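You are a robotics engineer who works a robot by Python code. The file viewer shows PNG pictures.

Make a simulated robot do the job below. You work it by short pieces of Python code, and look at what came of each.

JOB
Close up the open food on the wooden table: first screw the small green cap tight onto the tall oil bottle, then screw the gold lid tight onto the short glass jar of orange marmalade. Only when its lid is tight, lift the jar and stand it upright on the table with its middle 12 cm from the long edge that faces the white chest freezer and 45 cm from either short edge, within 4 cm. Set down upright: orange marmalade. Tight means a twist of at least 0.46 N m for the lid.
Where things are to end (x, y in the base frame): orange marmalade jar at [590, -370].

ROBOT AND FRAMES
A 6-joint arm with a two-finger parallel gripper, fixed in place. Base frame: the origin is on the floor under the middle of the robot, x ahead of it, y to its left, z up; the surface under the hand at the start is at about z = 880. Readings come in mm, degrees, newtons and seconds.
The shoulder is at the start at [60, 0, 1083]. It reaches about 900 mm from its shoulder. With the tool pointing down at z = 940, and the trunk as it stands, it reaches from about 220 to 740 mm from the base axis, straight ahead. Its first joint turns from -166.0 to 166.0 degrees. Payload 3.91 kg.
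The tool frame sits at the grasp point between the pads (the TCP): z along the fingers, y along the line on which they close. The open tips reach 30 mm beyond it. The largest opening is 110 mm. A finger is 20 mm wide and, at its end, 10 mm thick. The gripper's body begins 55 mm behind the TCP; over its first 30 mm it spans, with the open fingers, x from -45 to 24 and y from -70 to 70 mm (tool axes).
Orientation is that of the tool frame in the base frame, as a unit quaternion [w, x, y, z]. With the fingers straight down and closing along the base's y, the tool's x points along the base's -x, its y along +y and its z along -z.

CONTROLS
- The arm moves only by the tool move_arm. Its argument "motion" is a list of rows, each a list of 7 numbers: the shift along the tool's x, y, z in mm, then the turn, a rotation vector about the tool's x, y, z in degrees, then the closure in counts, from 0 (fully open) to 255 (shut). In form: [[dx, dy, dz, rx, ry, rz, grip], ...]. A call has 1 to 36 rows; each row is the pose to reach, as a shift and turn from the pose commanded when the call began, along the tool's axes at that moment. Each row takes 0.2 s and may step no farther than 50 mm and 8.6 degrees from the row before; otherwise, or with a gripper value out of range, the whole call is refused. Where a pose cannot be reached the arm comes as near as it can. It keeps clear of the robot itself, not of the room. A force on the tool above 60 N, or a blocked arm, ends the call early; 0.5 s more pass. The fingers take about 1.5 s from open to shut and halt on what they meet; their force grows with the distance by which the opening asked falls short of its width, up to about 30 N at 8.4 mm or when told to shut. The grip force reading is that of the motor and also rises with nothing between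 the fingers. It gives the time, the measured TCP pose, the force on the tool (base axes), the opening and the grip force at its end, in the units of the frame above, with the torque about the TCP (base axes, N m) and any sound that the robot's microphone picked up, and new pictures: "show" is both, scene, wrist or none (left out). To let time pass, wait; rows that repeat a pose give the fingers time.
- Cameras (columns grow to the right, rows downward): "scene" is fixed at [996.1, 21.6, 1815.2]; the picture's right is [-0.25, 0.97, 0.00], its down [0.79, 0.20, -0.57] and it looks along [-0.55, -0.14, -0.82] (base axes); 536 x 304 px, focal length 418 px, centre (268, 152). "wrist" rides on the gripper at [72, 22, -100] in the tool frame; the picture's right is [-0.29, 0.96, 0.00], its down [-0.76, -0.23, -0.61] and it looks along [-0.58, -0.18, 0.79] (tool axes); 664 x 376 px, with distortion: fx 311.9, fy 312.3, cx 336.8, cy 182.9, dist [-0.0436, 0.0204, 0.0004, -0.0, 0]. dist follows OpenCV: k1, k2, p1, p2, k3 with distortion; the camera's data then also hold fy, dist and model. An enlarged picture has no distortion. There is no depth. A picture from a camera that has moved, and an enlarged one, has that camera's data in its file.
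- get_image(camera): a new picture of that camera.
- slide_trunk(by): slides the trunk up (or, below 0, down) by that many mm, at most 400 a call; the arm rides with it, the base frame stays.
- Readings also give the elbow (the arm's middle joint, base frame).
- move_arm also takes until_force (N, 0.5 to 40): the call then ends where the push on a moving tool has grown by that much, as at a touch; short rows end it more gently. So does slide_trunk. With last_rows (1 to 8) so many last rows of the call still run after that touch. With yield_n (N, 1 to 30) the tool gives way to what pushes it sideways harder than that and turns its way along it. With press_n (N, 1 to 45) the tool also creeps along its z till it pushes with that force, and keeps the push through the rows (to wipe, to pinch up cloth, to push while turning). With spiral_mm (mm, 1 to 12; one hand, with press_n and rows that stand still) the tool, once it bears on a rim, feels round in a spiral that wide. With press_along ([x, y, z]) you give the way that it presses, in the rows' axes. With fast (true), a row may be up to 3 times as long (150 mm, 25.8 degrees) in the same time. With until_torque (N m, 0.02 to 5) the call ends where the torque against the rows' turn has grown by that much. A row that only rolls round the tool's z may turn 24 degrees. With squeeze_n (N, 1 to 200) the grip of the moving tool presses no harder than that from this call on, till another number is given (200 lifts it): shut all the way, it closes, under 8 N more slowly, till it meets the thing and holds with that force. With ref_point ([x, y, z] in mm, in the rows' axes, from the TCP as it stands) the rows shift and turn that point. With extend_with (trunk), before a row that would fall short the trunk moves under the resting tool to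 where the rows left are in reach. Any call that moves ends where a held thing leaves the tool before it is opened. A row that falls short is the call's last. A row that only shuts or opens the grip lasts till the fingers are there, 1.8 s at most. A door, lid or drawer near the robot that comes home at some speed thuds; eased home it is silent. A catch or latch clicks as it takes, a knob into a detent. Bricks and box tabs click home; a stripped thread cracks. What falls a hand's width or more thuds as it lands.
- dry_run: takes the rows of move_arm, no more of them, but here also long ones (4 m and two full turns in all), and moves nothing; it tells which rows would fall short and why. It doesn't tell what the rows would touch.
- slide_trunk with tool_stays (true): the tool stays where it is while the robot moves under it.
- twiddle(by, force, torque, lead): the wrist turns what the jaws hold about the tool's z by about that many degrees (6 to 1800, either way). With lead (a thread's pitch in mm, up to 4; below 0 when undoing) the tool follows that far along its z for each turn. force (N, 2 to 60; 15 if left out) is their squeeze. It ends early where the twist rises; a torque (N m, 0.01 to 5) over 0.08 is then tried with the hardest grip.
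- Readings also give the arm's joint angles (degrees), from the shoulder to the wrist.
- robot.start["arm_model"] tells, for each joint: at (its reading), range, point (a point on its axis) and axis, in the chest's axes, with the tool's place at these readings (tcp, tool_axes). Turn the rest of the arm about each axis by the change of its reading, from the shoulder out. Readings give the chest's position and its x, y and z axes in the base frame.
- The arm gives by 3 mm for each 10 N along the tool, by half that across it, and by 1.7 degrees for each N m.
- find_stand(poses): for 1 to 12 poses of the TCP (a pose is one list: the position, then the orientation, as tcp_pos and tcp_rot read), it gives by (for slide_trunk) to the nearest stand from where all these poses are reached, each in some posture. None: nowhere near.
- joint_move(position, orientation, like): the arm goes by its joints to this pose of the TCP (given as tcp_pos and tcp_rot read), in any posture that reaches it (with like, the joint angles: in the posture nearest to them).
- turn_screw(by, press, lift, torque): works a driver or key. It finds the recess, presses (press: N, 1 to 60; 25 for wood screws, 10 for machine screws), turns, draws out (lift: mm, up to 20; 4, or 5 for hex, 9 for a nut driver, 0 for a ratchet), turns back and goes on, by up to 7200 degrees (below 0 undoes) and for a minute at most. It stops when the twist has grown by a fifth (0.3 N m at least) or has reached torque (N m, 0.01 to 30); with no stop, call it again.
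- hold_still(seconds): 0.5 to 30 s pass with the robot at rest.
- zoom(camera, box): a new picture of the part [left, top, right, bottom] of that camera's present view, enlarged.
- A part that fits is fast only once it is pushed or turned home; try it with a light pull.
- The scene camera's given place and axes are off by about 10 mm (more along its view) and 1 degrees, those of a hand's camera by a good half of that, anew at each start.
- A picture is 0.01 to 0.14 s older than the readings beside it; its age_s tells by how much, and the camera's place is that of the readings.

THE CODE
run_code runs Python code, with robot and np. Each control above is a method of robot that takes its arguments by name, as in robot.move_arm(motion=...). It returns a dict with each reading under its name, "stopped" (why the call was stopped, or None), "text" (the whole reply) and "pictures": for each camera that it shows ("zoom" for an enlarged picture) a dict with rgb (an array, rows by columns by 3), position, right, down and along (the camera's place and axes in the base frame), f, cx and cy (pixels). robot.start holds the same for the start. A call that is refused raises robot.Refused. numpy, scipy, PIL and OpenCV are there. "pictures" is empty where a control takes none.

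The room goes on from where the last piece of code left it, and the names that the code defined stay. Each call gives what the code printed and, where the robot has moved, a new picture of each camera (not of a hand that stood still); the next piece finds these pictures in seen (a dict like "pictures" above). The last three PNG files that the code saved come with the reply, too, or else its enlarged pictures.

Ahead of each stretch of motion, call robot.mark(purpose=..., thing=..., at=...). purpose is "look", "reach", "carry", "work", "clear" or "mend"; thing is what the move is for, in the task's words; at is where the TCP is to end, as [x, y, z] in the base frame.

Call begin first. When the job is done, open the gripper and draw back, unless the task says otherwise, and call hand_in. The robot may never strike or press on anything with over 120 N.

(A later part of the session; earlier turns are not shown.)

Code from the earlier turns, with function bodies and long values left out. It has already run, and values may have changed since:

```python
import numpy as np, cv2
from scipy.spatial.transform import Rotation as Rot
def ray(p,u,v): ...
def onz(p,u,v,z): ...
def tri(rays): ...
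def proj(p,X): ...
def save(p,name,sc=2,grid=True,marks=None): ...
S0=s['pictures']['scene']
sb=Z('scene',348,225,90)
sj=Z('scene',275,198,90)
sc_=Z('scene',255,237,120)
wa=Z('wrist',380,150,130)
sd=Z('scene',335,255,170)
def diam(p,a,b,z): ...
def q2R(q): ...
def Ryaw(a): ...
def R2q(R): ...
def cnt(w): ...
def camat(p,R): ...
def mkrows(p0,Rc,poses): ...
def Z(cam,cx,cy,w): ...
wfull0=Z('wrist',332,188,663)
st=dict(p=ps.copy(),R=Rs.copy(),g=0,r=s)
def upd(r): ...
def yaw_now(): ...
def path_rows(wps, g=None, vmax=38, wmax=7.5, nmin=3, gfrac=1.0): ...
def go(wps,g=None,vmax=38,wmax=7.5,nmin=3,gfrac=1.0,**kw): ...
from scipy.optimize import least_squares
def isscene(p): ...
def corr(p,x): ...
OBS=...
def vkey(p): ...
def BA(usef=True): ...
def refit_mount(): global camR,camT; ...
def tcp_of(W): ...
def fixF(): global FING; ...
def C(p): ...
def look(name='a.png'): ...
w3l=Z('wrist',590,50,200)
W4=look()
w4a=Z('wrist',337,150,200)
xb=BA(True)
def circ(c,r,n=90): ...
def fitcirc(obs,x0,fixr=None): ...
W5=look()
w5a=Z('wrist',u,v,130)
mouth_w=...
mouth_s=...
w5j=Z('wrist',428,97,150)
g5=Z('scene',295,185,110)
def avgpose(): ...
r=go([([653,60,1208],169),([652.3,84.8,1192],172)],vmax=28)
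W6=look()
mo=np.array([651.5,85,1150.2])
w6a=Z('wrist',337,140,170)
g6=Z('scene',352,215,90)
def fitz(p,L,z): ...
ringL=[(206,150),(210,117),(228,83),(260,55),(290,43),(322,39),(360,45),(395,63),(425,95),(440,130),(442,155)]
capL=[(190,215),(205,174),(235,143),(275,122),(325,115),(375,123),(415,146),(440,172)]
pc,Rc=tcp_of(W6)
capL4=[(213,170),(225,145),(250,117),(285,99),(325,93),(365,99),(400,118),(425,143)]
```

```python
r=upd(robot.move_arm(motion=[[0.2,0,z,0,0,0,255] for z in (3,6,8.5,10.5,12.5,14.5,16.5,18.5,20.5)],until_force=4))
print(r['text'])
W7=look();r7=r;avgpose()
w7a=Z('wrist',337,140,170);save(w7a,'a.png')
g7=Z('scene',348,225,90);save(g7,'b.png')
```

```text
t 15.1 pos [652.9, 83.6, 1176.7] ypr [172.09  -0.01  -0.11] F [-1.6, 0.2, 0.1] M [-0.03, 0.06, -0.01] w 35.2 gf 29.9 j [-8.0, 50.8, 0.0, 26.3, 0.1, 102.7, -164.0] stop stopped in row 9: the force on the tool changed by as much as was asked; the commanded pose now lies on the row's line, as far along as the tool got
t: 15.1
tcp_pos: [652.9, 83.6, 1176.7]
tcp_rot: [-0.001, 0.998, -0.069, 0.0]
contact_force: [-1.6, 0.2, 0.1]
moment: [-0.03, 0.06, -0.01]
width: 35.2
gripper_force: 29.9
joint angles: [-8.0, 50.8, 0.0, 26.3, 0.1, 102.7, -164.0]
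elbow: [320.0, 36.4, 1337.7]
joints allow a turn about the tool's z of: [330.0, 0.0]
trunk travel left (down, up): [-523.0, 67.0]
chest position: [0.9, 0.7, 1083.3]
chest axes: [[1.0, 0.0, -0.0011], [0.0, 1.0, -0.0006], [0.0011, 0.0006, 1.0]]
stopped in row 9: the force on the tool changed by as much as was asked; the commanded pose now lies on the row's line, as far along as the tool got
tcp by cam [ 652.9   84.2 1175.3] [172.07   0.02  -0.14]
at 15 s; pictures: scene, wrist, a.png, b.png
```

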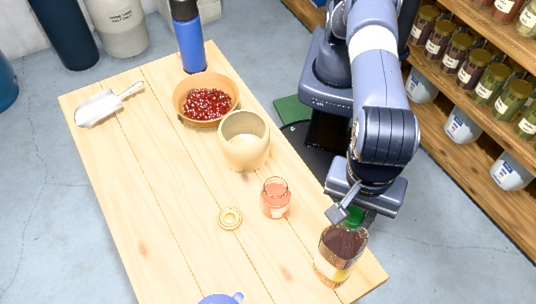

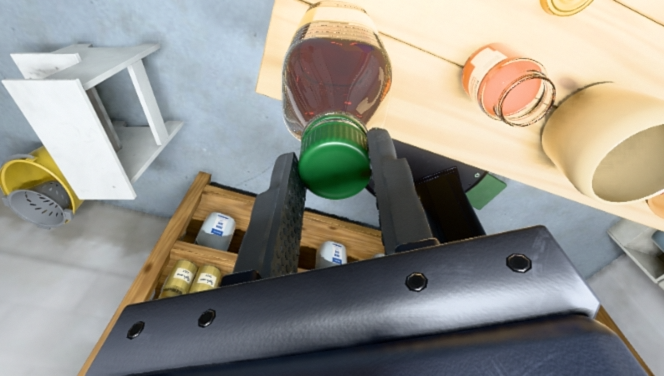

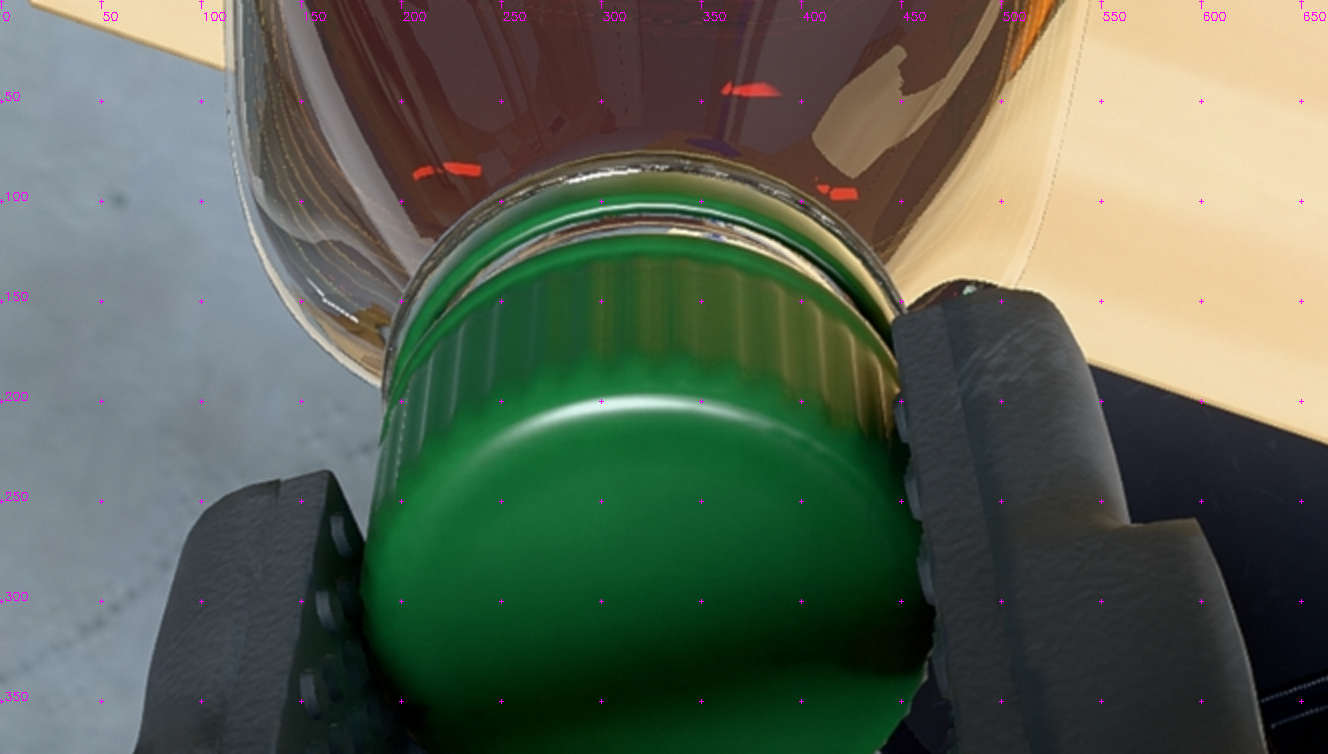

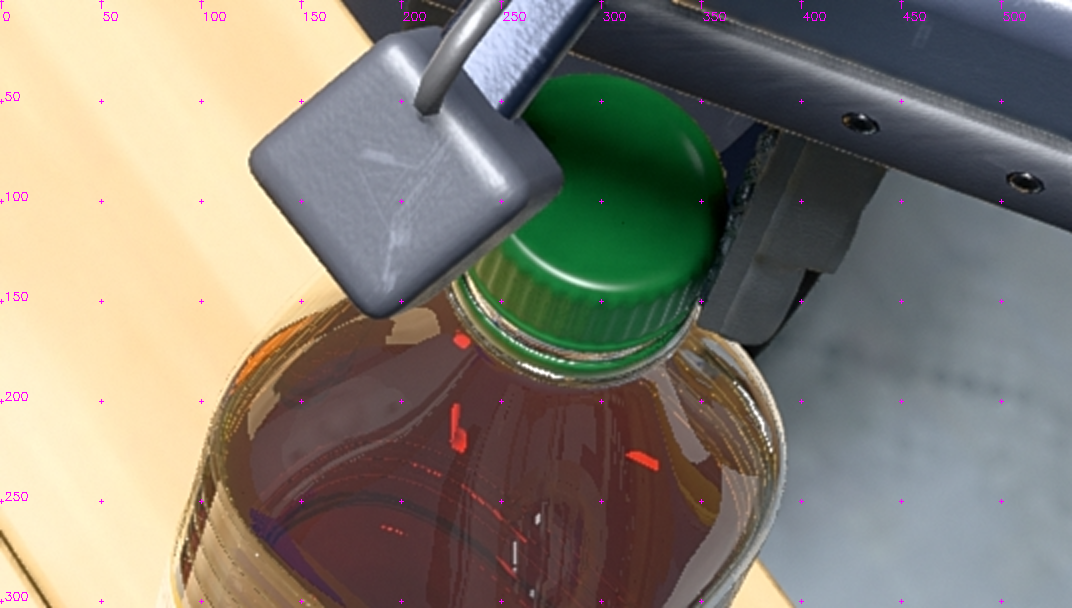

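```python
robot.mark(purpose='work',thing='small green cap',at=[652.5,84.5,1172])
ang=np.cumsum([0,6,12]+[16]*11+[10]+[5.8]*21);print(ang[-1],len(ang))
r=upd(robot.move_arm(motion=[[0,0,0,0,0,float(a),255] for a in ang],press_n=18,until_torque=0.3))
print(r['text'])
W8=look();r8=r;avgpose()
w8a=Z('wrist',337,120,260);save(w8a,'a.png')
g8=Z('scene',335,255,170);save(g8,'b.png')
```

```text
325.80000000000024 36
t 21.4 pos [652.3, 83.9, 1173.4] ypr [-90.32  -0.    -0.32] F [-1.2, -0.6, 1.0] M [-0.06, 0.11, 0.03] w 35.2 gf 30.3 j [-8.0, 50.9, 0.0, 26.6, 0.0, 102.8, 98.2] stop stopped in row 26: the torque grew by the amount asked; the commanded pose is now the measured one
t: 21.4
tcp_pos: [652.3, 83.9, 1173.4]
tcp_rot: [-0.002, 0.709, 0.705, -0.002]
contact_force: [-1.2, -0.6, 1.0]
moment: [-0.06, 0.11, 0.03]
width: 35.2
gripper_force: 30.3
joint angles: [-8.0, 50.9, 0.0, 26.6, 0.0, 102.8, 98.2]
elbow: [320.7, 36.3, 1334.8]
joints allow a turn about the tool's z of: [70.0, -270.0]
trunk travel left (down, up): [-523.0, 67.0]
chest position: [0.8, 0.7, 1083.1]
chest axes: [[1.0, 0.0, -0.0009], [0.0, 1.0, -0.0006], [0.0009, 0.0006, 1.0]]
stopped in row 26: the torque grew by the amount asked; the commanded pose is now the measured one
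tcp by cam [ 652.8   82.9 1172.2] [-90.2   0.   -0.3]
at 21 s; pictures: scene, wrist, a.png, b.png
```

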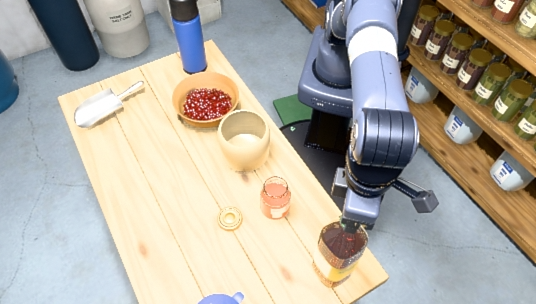

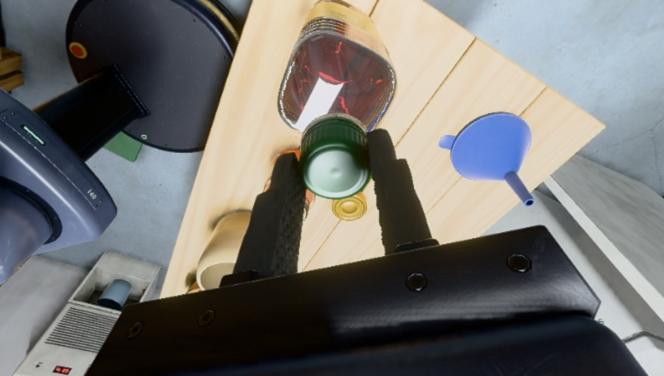

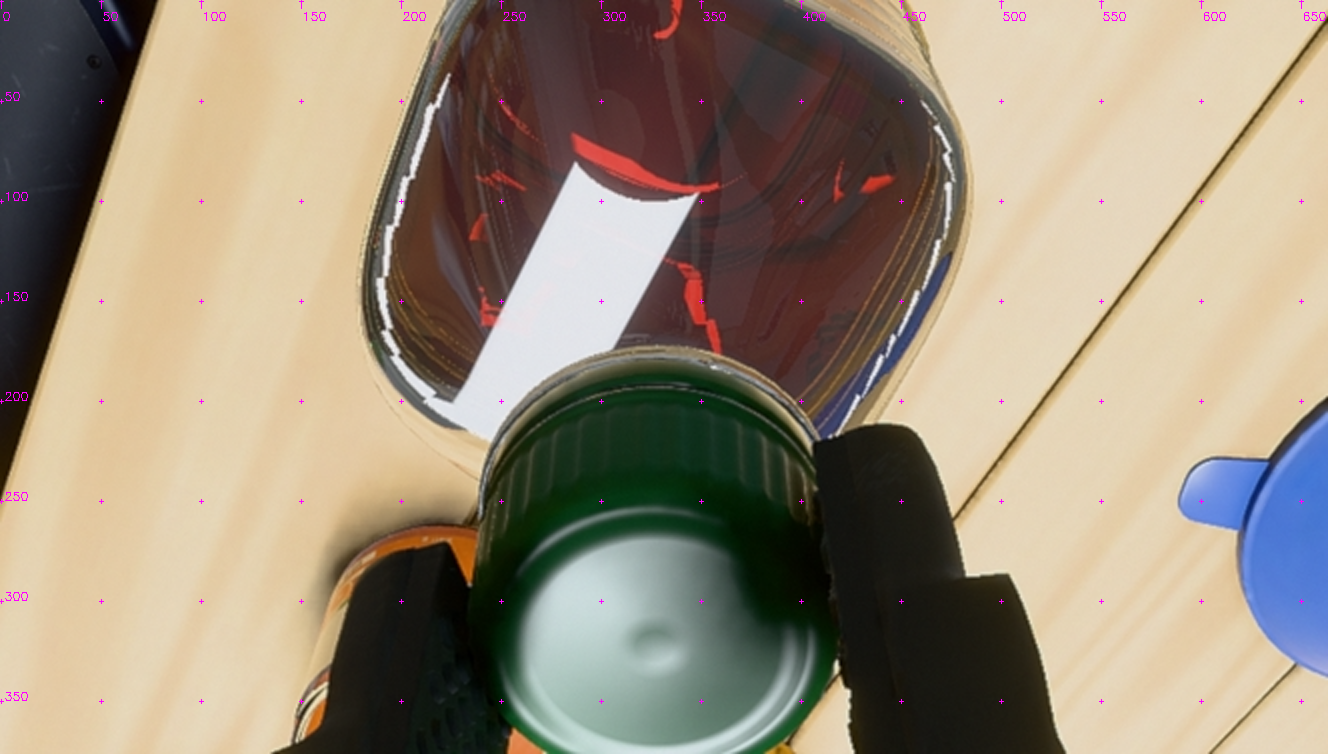

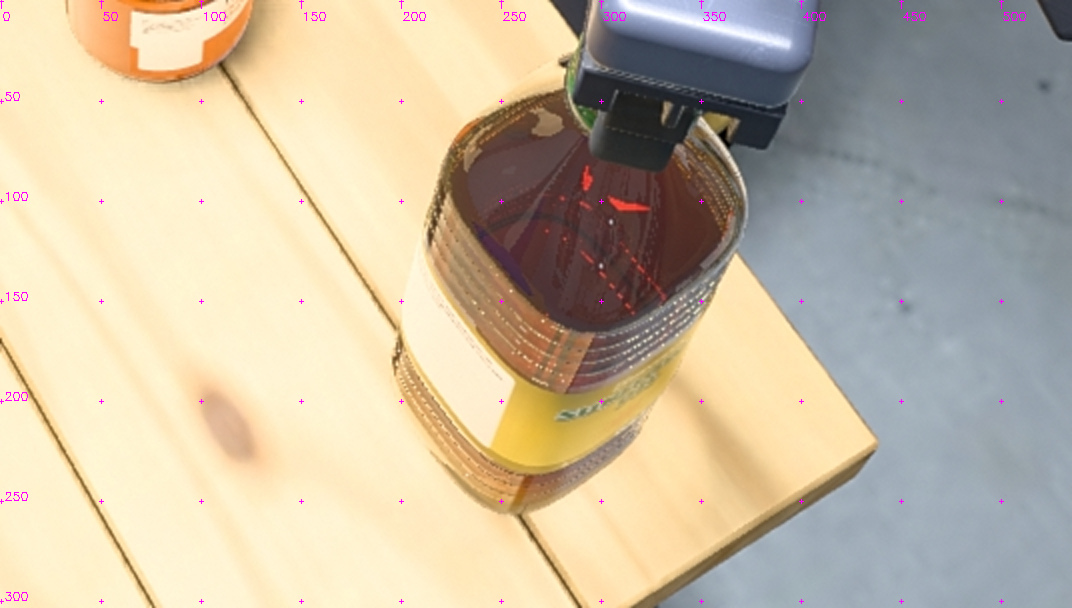

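```python
def ang_on(p,u,v,z,c): 
    X=onz(C(p),u,v,z)[:2]-c;return np.round([np.degrees(np.arctan2(X[1],X[0])),np.linalg.norm(X)],1)
for z in (1000,1010,1020):print(z,ang_on(sd,271.5,195,z,[652.5,84.8]),ang_on(g8,256.5,188,z,[652.5,84]))
ang=[0,0,0,0]+list(np.arange(1,9)*1.0)+[8,8]
r=upd(robot.move_arm(motion=[[0,0,0,0,0,float(a),255] for a in ang],press_n=32,until_torque=0.5))
print(r['text'])
W9=look();r9=r;avgpose()
w9a=Z('wrist',337,120,260);save(w9a,'a.png')
g9=Z('scene',335,255,170);save(g9,'b.png')
```

```text
1000 [-0.4 40.6] [-13.3  39.8]
1010 [-1.4 44.4] [-13.1  43.6]
1020 [-2.2 48.2] [-12.8  47.4]
t 25.6 pos [651.2, 82.3, 1174.0] ypr [-97.54  -0.03   0.73] F [-0.4, -1.3, 32.7] M [-0.01, 0.17, 0.41] w 35.2 gf 30.0 j [-8.0, 50.1, 0.0, 28.4, -0.2, 100.9, 105.6] stop None
t: 25.6
tcp_pos: [651.2, 82.3, 1174.0]
tcp_rot: [0.005, 0.752, 0.659, 0.004]
contact_force: [-0.4, -1.3, 32.7]
mean force: [-1.19, -1.9, 32.22]
moment: [-0.01, 0.17, 0.41]
width: 35.2
gripper_force: 30.0
joint angles: [-8.0, 50.1, 0.0, 28.4, -0.2, 100.9, 105.6]
elbow: [315.8, 35.5, 1341.9]
joints allow a turn about the tool's z of: [60.0, -270.0]
trunk travel left (down, up): [-523.0, 67.0]
chest position: [-1.6, 0.2, 1084.1]
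chest axes: [[1.0, 0.0, 0.0008], [0.0, 1.0, -0.0002], [-0.0008, 0.0002, 1.0]]
tcp by cam [ 650.5   81.7 1171.9] [-97.61  -0.04   0.67]
at 26 s; pictures: scene, wrist, a.png, b.png
```

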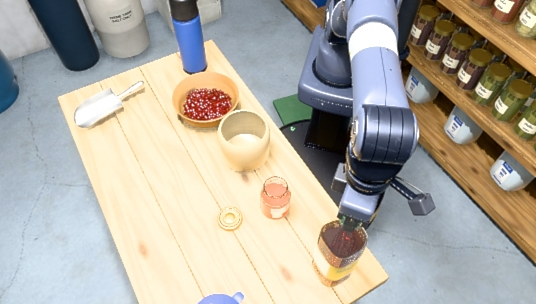

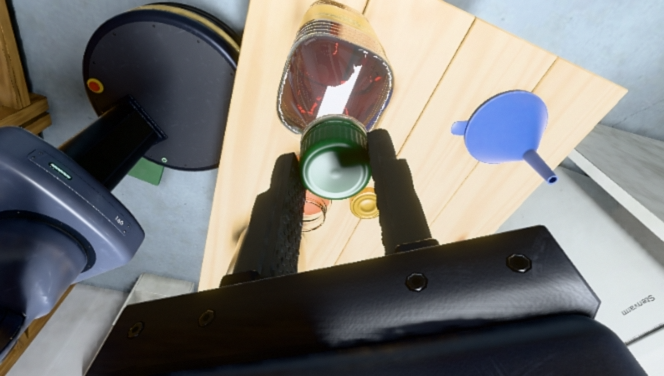

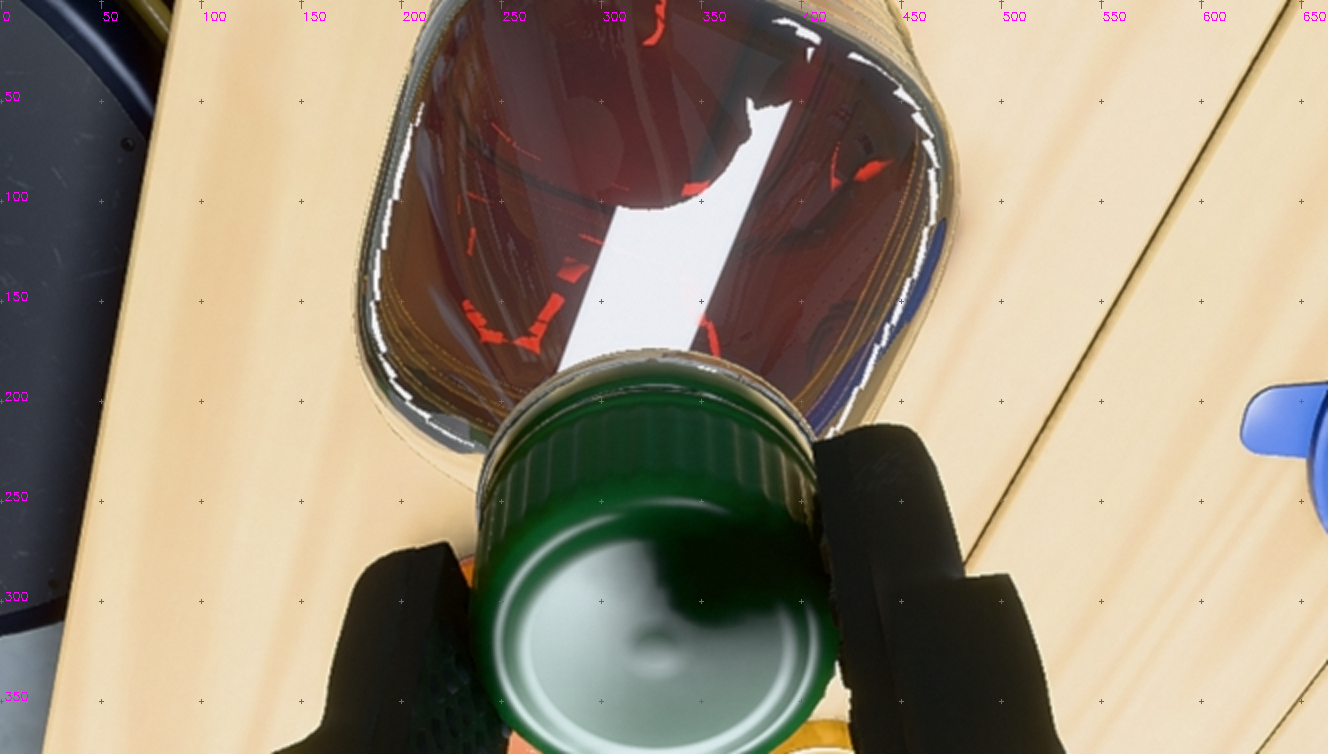

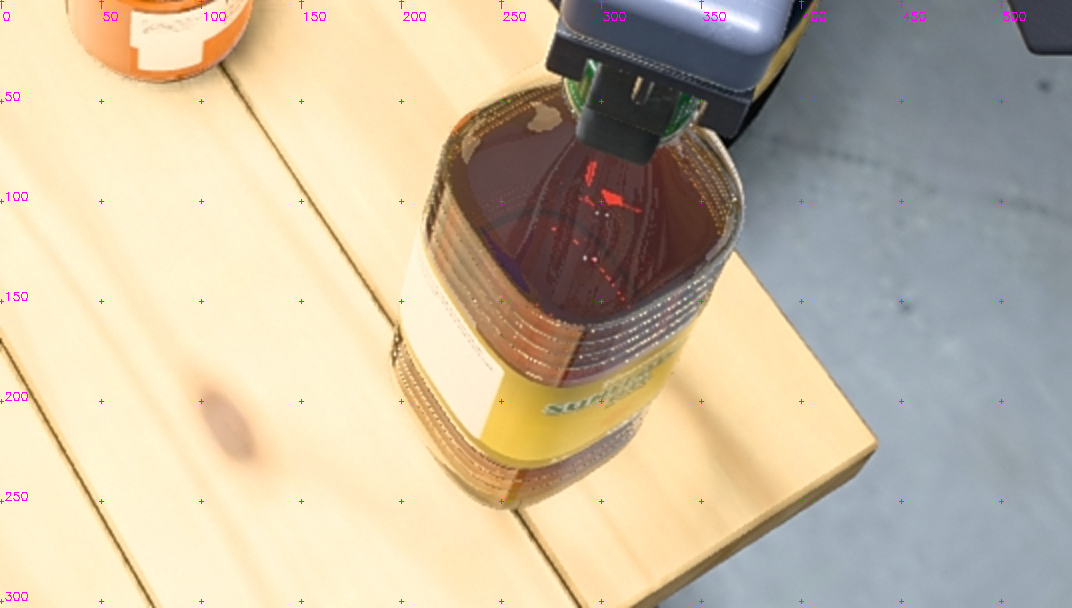

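```python
print(ang_on(g9,250.5,183,1010,[651,82.5]))
ang=[0,0,0.7,1.4,2.1,2.8,3.2,3.2,3.2]
r=upd(robot.move_arm(motion=[[0,0,0,0,0,float(a),255] for a in ang],press_n=42))
print(r['text'])
W10=look();r10=r;avgpose()
w10a=Z('wrist',337,120,260);save(w10a,'a.png')
g10=Z('scene',335,255,170);save(g10,'b.png')
```

```text
[-16.5  43.6]
t 27.6 pos [650.8, 83.8, 1172.4] ypr [-100.71    0.27    1.11] F [0.7, -1.3, 42.3] M [-0.15, 0.09, 0.47] w 35.2 gf 30.1 j [-8.0, 49.8, 0.0, 29.1, -0.2, 100.1, 108.7] stop None
t: 27.6
tcp_pos: [650.8, 83.8, 1172.4]
tcp_rot: [0.006, 0.77, 0.638, 0.008]
contact_force: [0.7, -1.3, 42.3]
mean force: [0.13, -1.38, 41.15]
moment: [-0.15, 0.09, 0.47]
width: 35.2
gripper_force: 30.1
joint angles: [-8.0, 49.8, 0.0, 29.1, -0.2, 100.1, 108.7]
elbow: [314.9, 38.8, 1341.5]
joints allow a turn about the tool's z of: [60.0, -280.0]
trunk travel left (down, up): [-523.0, 67.0]
chest position: [-2.1, 0.2, 1084.2]
chest axes: [[1.0, 0.0, 0.0014], [0.0, 1.0, -0.0002], [-0.0014, 0.0002, 1.0]]
tcp by cam [ 649.3   83.1 1171.8] [-100.79    0.21    1.14]
at 28 s; pictures: scene, wrist, a.png, b.png
```

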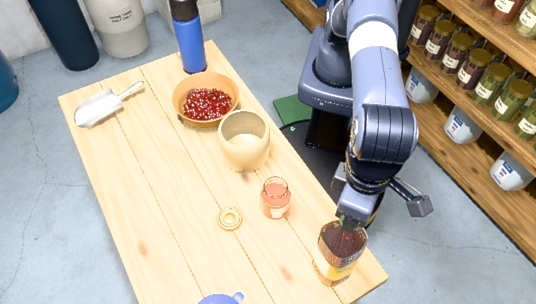

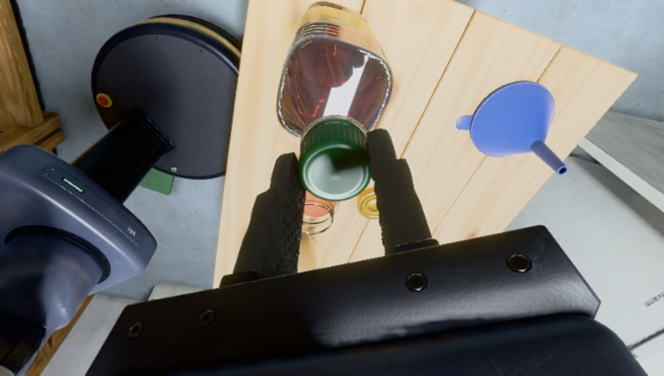

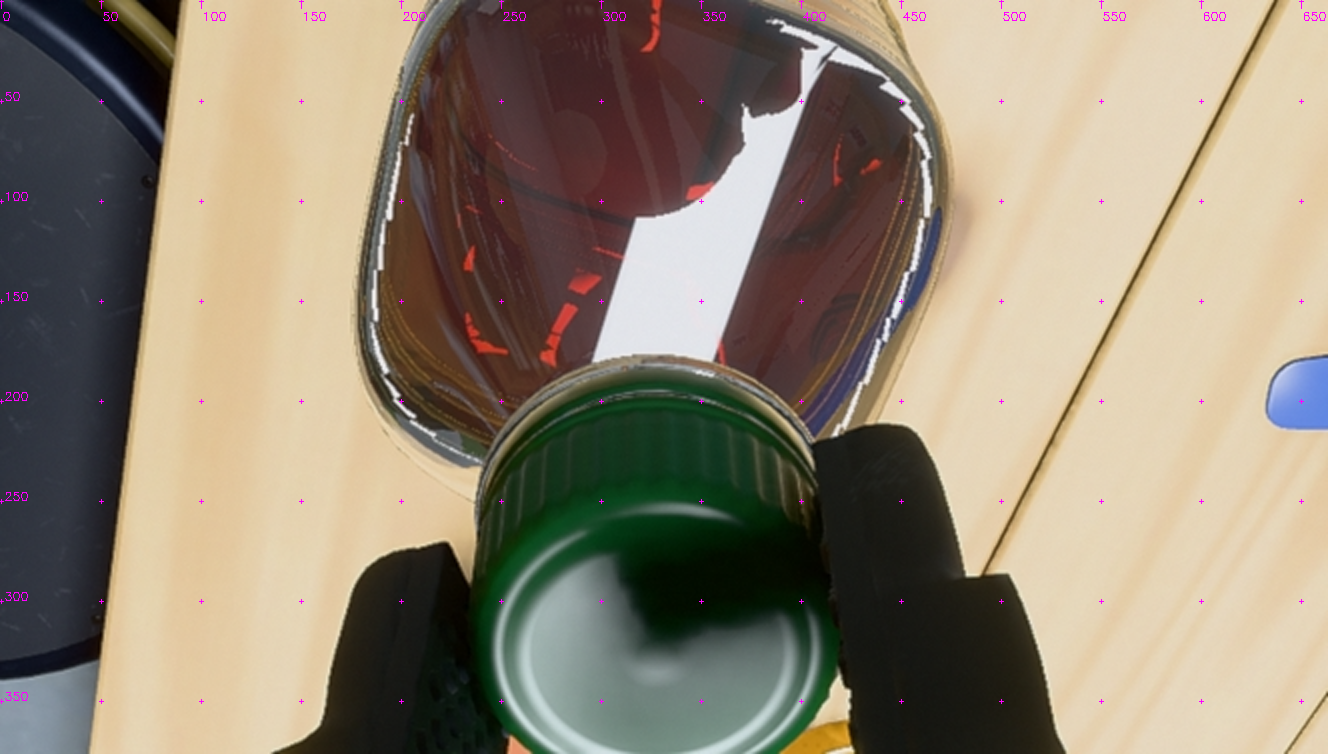

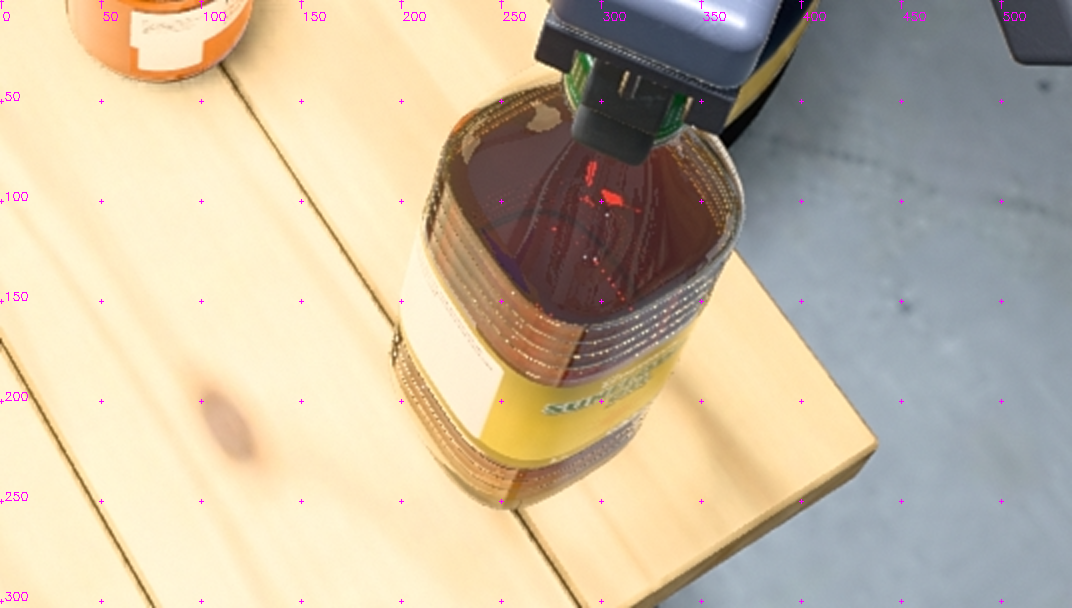

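```python
robot.mark(purpose='clear',thing='small green cap',at=[651,80,1215])
r=upd(robot.move_arm(motion=[[0,0,-3,0,0,-0.6,255],[0,0,-7.5,0,0,-0.8,255],[0,0,-11,0,0,-0.8,255]]))
```

```text
t 28.5 pos [651.1, 83.8, 1172.4] ypr [-100.55    0.06    0.65] F [-0.9, -1.4, 19.6] M [-0.11, -0.02, 0.1] w 35.2 gf 30.0 j [-8.0, 50.0, 0.0, 28.6, -0.1, 100.8, 108.6] stop None
at 28 s; pictures: scene, wrist
```

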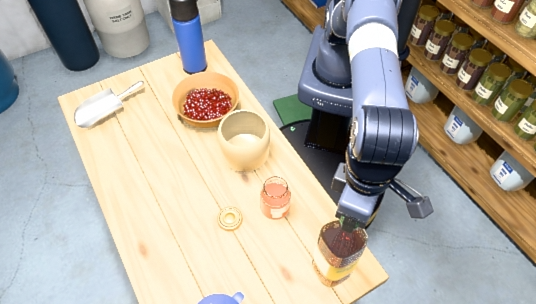

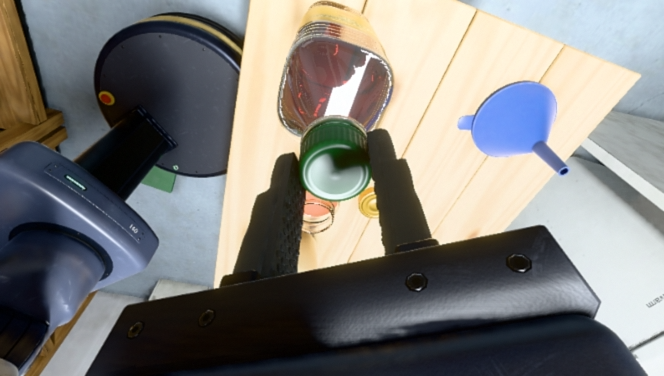

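```python
g=cnt(60)
r=upd(robot.move_arm(motion=[[0,0,-5,0,0,0,255],[0,0,-9,0,0,0,255],[0,0,-9,0,0,0,g],[0,0,-20,0,0,0,g],[0,0,-38,0,0,0,g],[0,0,-48,0,0,0,g]]));st['g']=g
W11=look();r11=r;avgpose()
w11a=Z('wrist',337,120,200);save(w11a,'a.png')
print('crock',tri([ray(C(S0),244,129),ray(C(wfull0),284,72),ray(C(W5),561,146)]))
```

```text
t 30.3 pos [652.3, 85.3, 1207.0] ypr [-100.62   -0.25   -0.06] F [0.8, -0.8, 0.3] M [0.02, -0.01, -0.03] w 60.2 gf 0.0 j [-8.1, 52.4, 0.0, 17.8, -0.2, 109.9, 108.7] stop None
tcp by cam [ 651.4   83.8 1207.6] [-100.56   -0.25   -0.07]
crock (array([ 397.8375224 , -191.36364644,  978.02370574]), [np.float64(0.643052572179886), np.float64(4.0672614496682), np.float64(3.5028095985133545)])
at 30 s; pictures: scene, wrist, a.png
```

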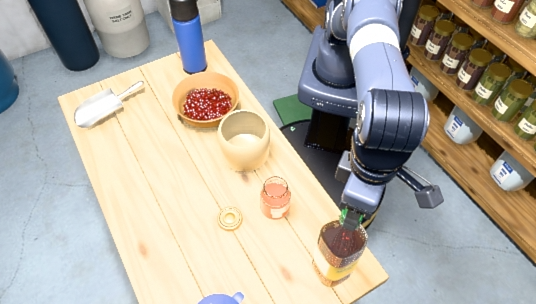

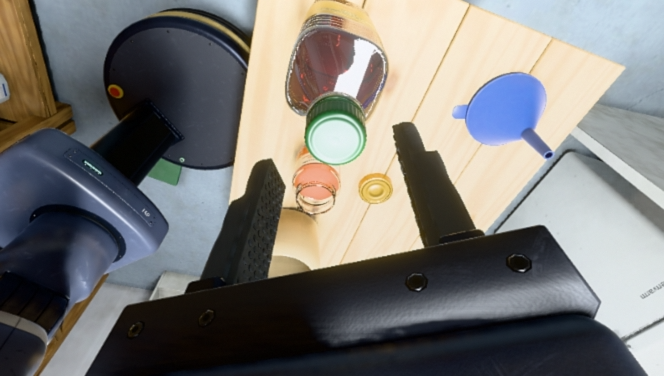

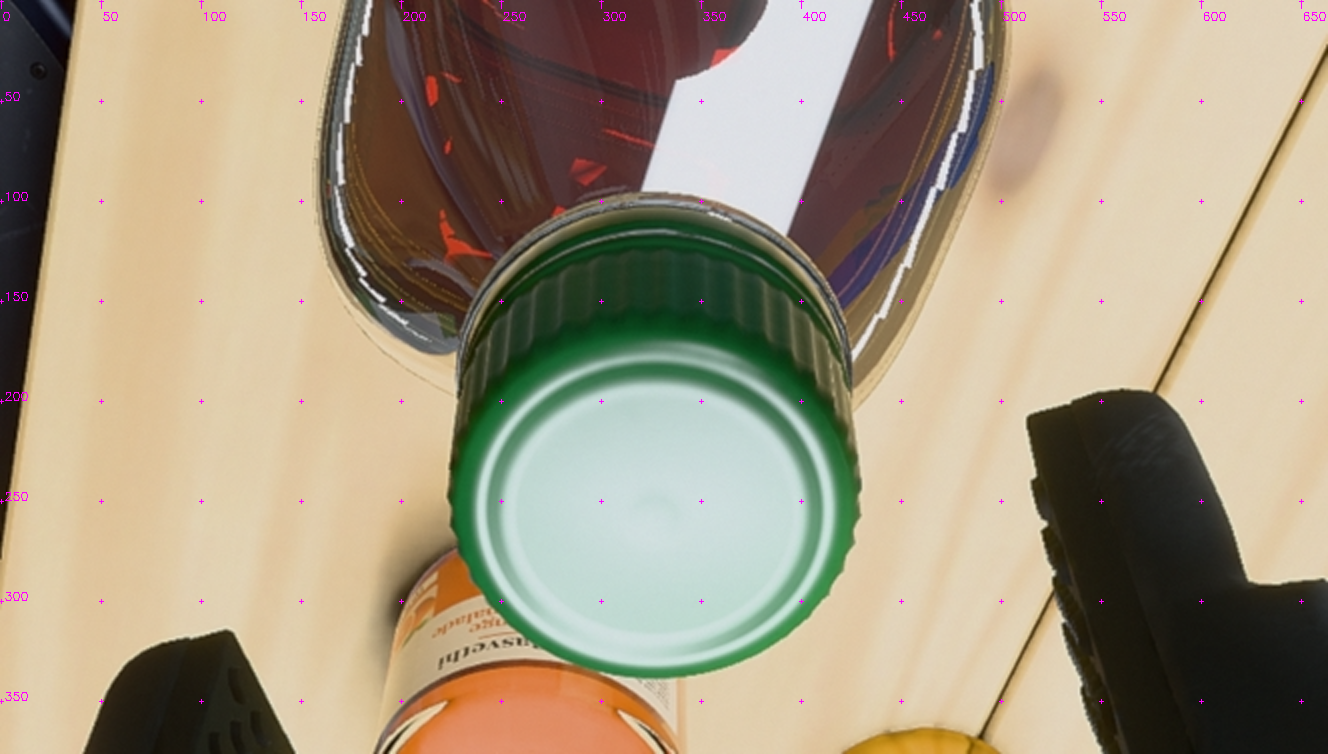

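```python
lid=xb[19:22].copy();jar=xb[22:25].copy()
print(diam(C(wa),(49,233),(213,233),893),diam(C(sc_),(100,68),(211,62),893), 'jar body',diam(C(sj),(180,125),(363,125),955),'neck',diam(C(sj),(199,85),(346,85),981))
w11b=Z('wrist',345,190,130);save(w11b,'a.png',marks=[proj(C(w11b),circ(jar,26)),proj(C(w11b),circ(lid,30))])
save(w3l,'b.png',marks=[proj(C(w3l),circ(lid,30)),proj(C(w3l),circ([lid[0],lid[1],881],30))])
```

```text
58.19378244860221 58.56023228151753 jar body 70.11710235855331 neck 55.148517370139295
at 30 s; pictures: a.png, b.png
```

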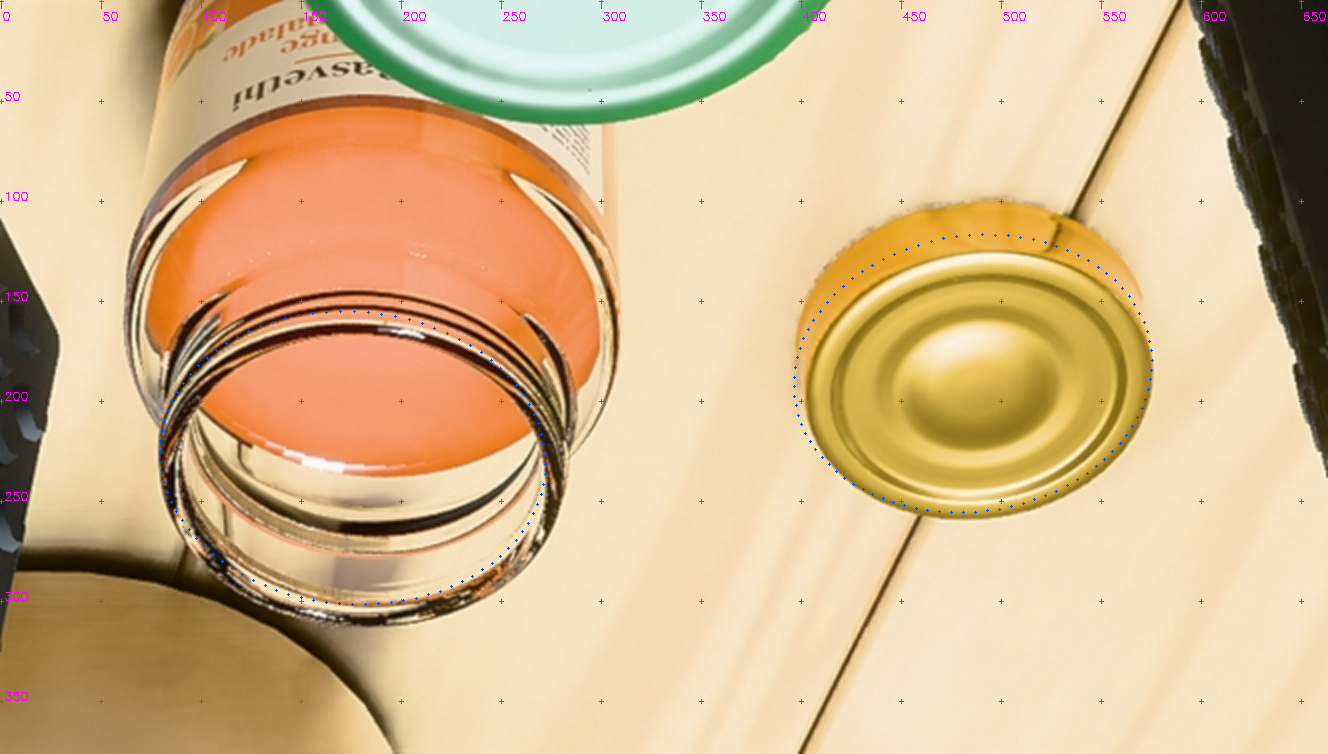

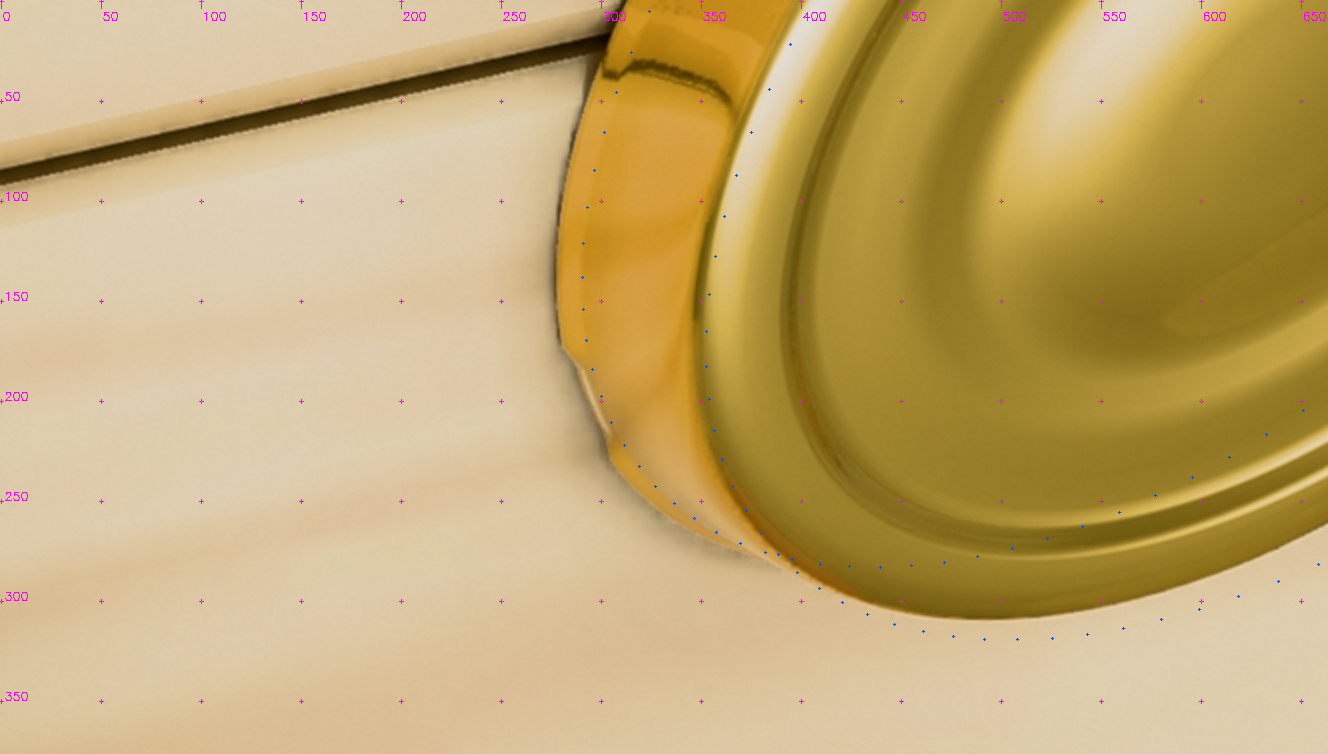

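```python
OBS['lid'].append((w11b,489,193.5,.5));OBS['jar']+= [(w11b,181,238.5,.5),(w5j,354,248,.5)]
import inspect
xb=BA(True)
lid=xb[19:22].copy();jar=xb[22:25].copy()
def mkrows(p0,Rc,poses):
    rows=[];prev=np.zeros(3)
    for p,R,g in poses:
        v=Rot.from_matrix(Rc.T@R).as_rotvec(degrees=True);n=np.linalg.norm(v)
        if n>1:
            alt=v*(n-360)/n
            if np.linalg.norm(alt-prev)<np.linalg.norm(v-prev):v=alt
        prev=v;rows.append([*map(float,Rc.T@(np.array(p)-p0)),*map(float,v),int(g)])
    return rows
wps=[([632,-15,1203],-30),([604,-150,1080],90),([lid[0],lid[1],985],140)]
rows,g=path_rows(wps,cnt(82),vmax=40,wmax=13)
print(len(rows),np.round(rows[::3],1))
print(robot.dry_run(motion=rows)['text'])
```

```text
cap [0.   0.07]; cap [-0.11 -0.  ]; cap [-0.08 -0.09]; cap [-0.12  0.19]; cap [0.04 0.01]; lid [0.14 0.03]; lid [-0.12  0.03]; lid [0.05 0.02]; jar [ 0.03 -0.07]; jar [-0.24  0.27]; jar [-0.17  0.19]; jar [-0.22 -0.33]; jar [0.08 0.05]; knot [-0.42  0.06]; knot [ 0.13 -0.33]; knot [0.3  1.26]; knot [ 0.93 -0.56]; corner [-0.11 -0.29]; corner [ 0.3  -0.01]; corner [-0.33  0.09]; g2 [0.29 0.15]; g2 [ 0.22 -0.47]; g2 [-0.14 -0.23]; f [ 0.22 -0.11]; f [ 0.08 -0.99]; f [ 0.21 -0.02]; f [0.22 0.48]; f [ 0.   -0.03]; f [-0.36 -0.14]; f [0.01 0.06]; f [-0.08 -0.02]; f [-0.02  0.06]; f [0.01 0.41]; f [-0.46  0.17]; f [ 0.42 -0.02]; 
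cost 15.657907300058568 
w [ 0.34 -6.79 -7.58  0.05  0.22  0.05] [0.35 0.54 1.3  0.11 0.1  0.15] 
s [ 0.86  7.67 20.4  -0.49  0.07 -0.58] 
T.. [881.71   9.63  29.96   0.48] 1.53
cap [659.6 -51.  898.5] [0.4 0.5 1.2]
lid [ 596.8 -170.8  894.3] [0.6 0.6 1.4]
jar [536.7 -76.1 982.2] [0.5 0.5 1.2]
knot [688.8 -11.8 881.7] [0.6 0.6 1.5]
corner [635.3 208.9 880.5] [1.  1.1 1.6]
g2 [810.5  34.1 880.9] [1.  0.9 1.6]
21 [[  -7.6   -0.1    0.1   -0.1    0.2   -5.   114. ]
 [ -59.3   -0.6    1.8   -0.1    0.2  -39.7  106. ]
 [-109.7   -1.3    5.9   -0.2    0.2  -76.9   99. ]
 [-159.4   -1.7   29.7   -0.3    0.1 -114.1   92. ]
 [-205.    -2.2   73.5   -0.4   -0.  -151.3   84. ]
 [-237.5   -3.7  125.4   -0.4   -0.1 -188.5   77. ]
 [-255.8   -5.9  191.7   -0.4   -0.3 -225.7   70. ]]
every row is in reach
at 30 s; pictures: scene, wrist
```

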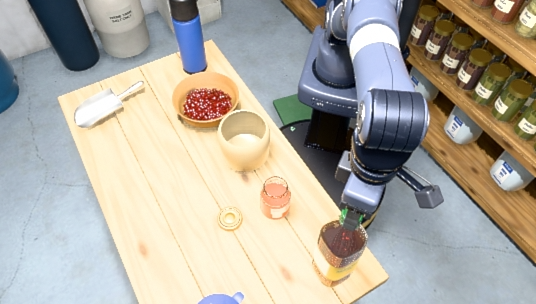

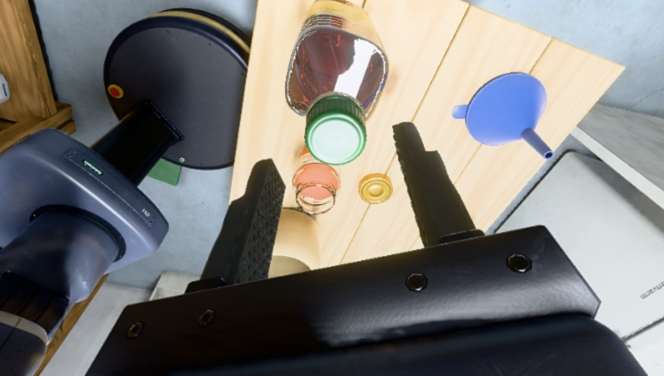

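```python
robot.mark(purpose='reach',thing='gold lid',at=[597,-171,914])
wps=[([632,-15,1203],-30),([604,-150,1080],90),([lid[0],lid[1],985],140),([lid[0],lid[1],950],140)]
r=go(wps,cnt(82),vmax=36,wmax=13,fast=True)
W12=look();r12=r;avgpose()
w12a=Z('wrist',337,130,230);save(w12a,'a.png',marks=[proj(C(w12a),circ(lid-[0,0,1],29.1)),proj(C(w12a),circ([lid[0],lid[1],881.5],30))])
```

```text
t 35.2 pos [597.1, -169.4, 950.5] ypr [139.76  -0.19  -0.18] F [-0.1, -0.2, -0.3] M [-0.01, 0.0, -0.01] w 81.2 gf 0.1 j [17.7, 52.8, 0.0, 62.5, 0.2, 64.7, -157.6] stop None
tcp by cam [ 597.2 -170.6  949.8] [139.85  -0.23  -0.09]
at 35 s; pictures: scene, wrist, a.png
```

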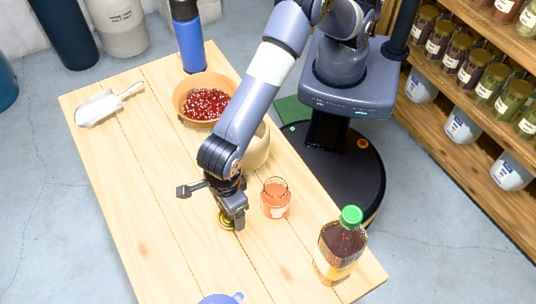

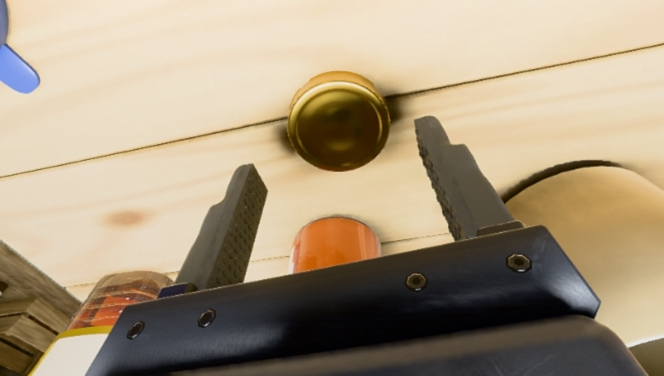

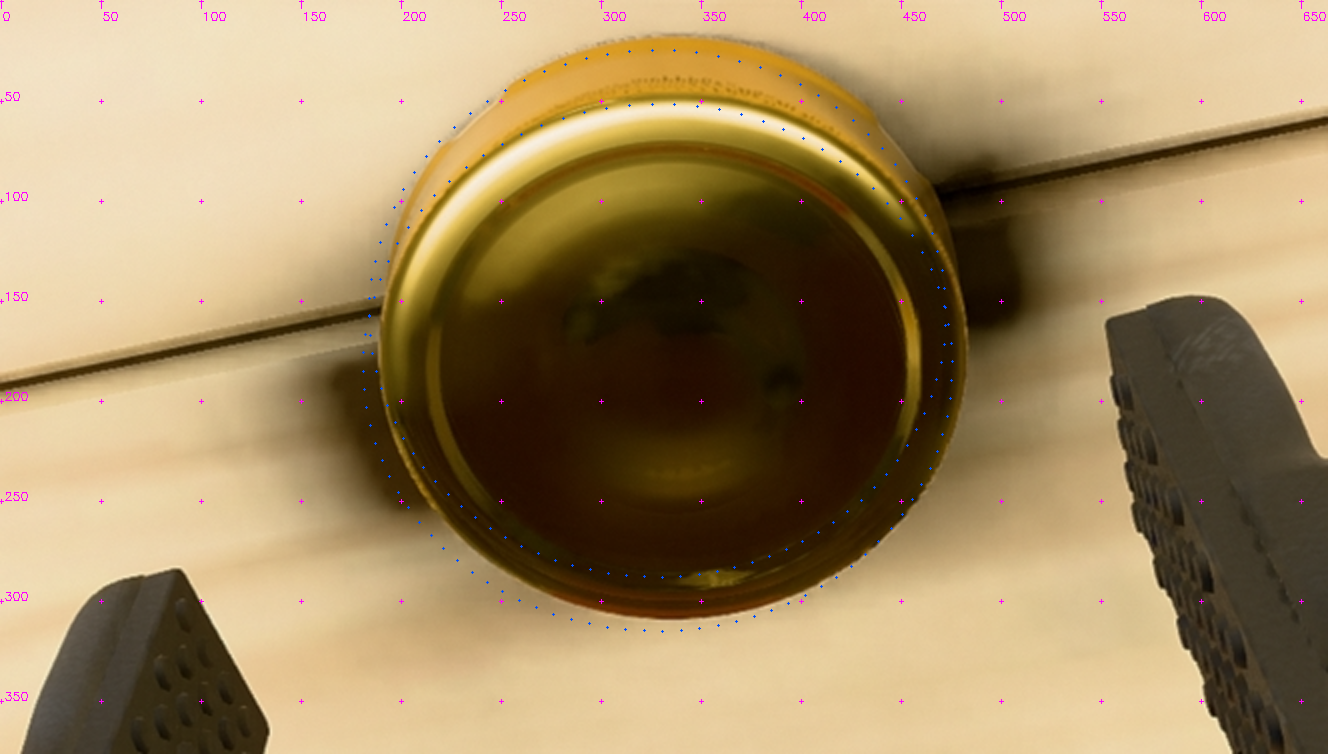

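```python
L=[(189.5,170),(200,225),(240,278),(290,302),(336,308),(400,296),(450,260),(477,210),(483,170),(470,122),(430,74),(380,52),(336,47),(280,57),(230,87),(200,127)]
for z in (889,891,893):print(z,fitz(w12a,L,z))
c=fitz(w12a,L,891)[0][:2];pc=tcp_of(W12)[0]
dxy=0.8*(c-pc[:2])+0.2*(lid[:2]-st['p'][:2]);print(dxy)
tgt=np.array([*(st['p'][:2]+dxy),914.0])
rows,g=path_rows([(tgt,140)],cnt(72),vmax=16)
rows.append(rows[-1][:6]+[255])
r=upd(robot.move_arm(motion=rows));st['g']=255
W13=look();r13=r;avgpose()
w13a=Z('wrist',337,158,270);save(w13a,'a.png')
```

```text
889 (array([ 594.97, -170.85,   29.59]), np.float64(0.16))
891 (array([ 595.57, -171.73,   29.22]), np.float64(0.16))
893 (array([ 596.17, -172.62,   28.86]), np.float64(0.16))
[-1.40474177 -1.08353552]
t 37.5 pos [596.8, -171.0, 915.2] ypr [140.23   0.15   0.07] F [0.8, 0.1, 0.1] M [0.0, 0.0, -0.01] w 59.3 gf 29.8 j [17.7, 55.7, 0.0, 64.0, -0.1, 60.0, -158.0] stop None
tcp by cam [ 594.7 -171.5  914. ] [140.28   0.2    0.06]
at 38 s; pictures: scene, wrist, a.png
```

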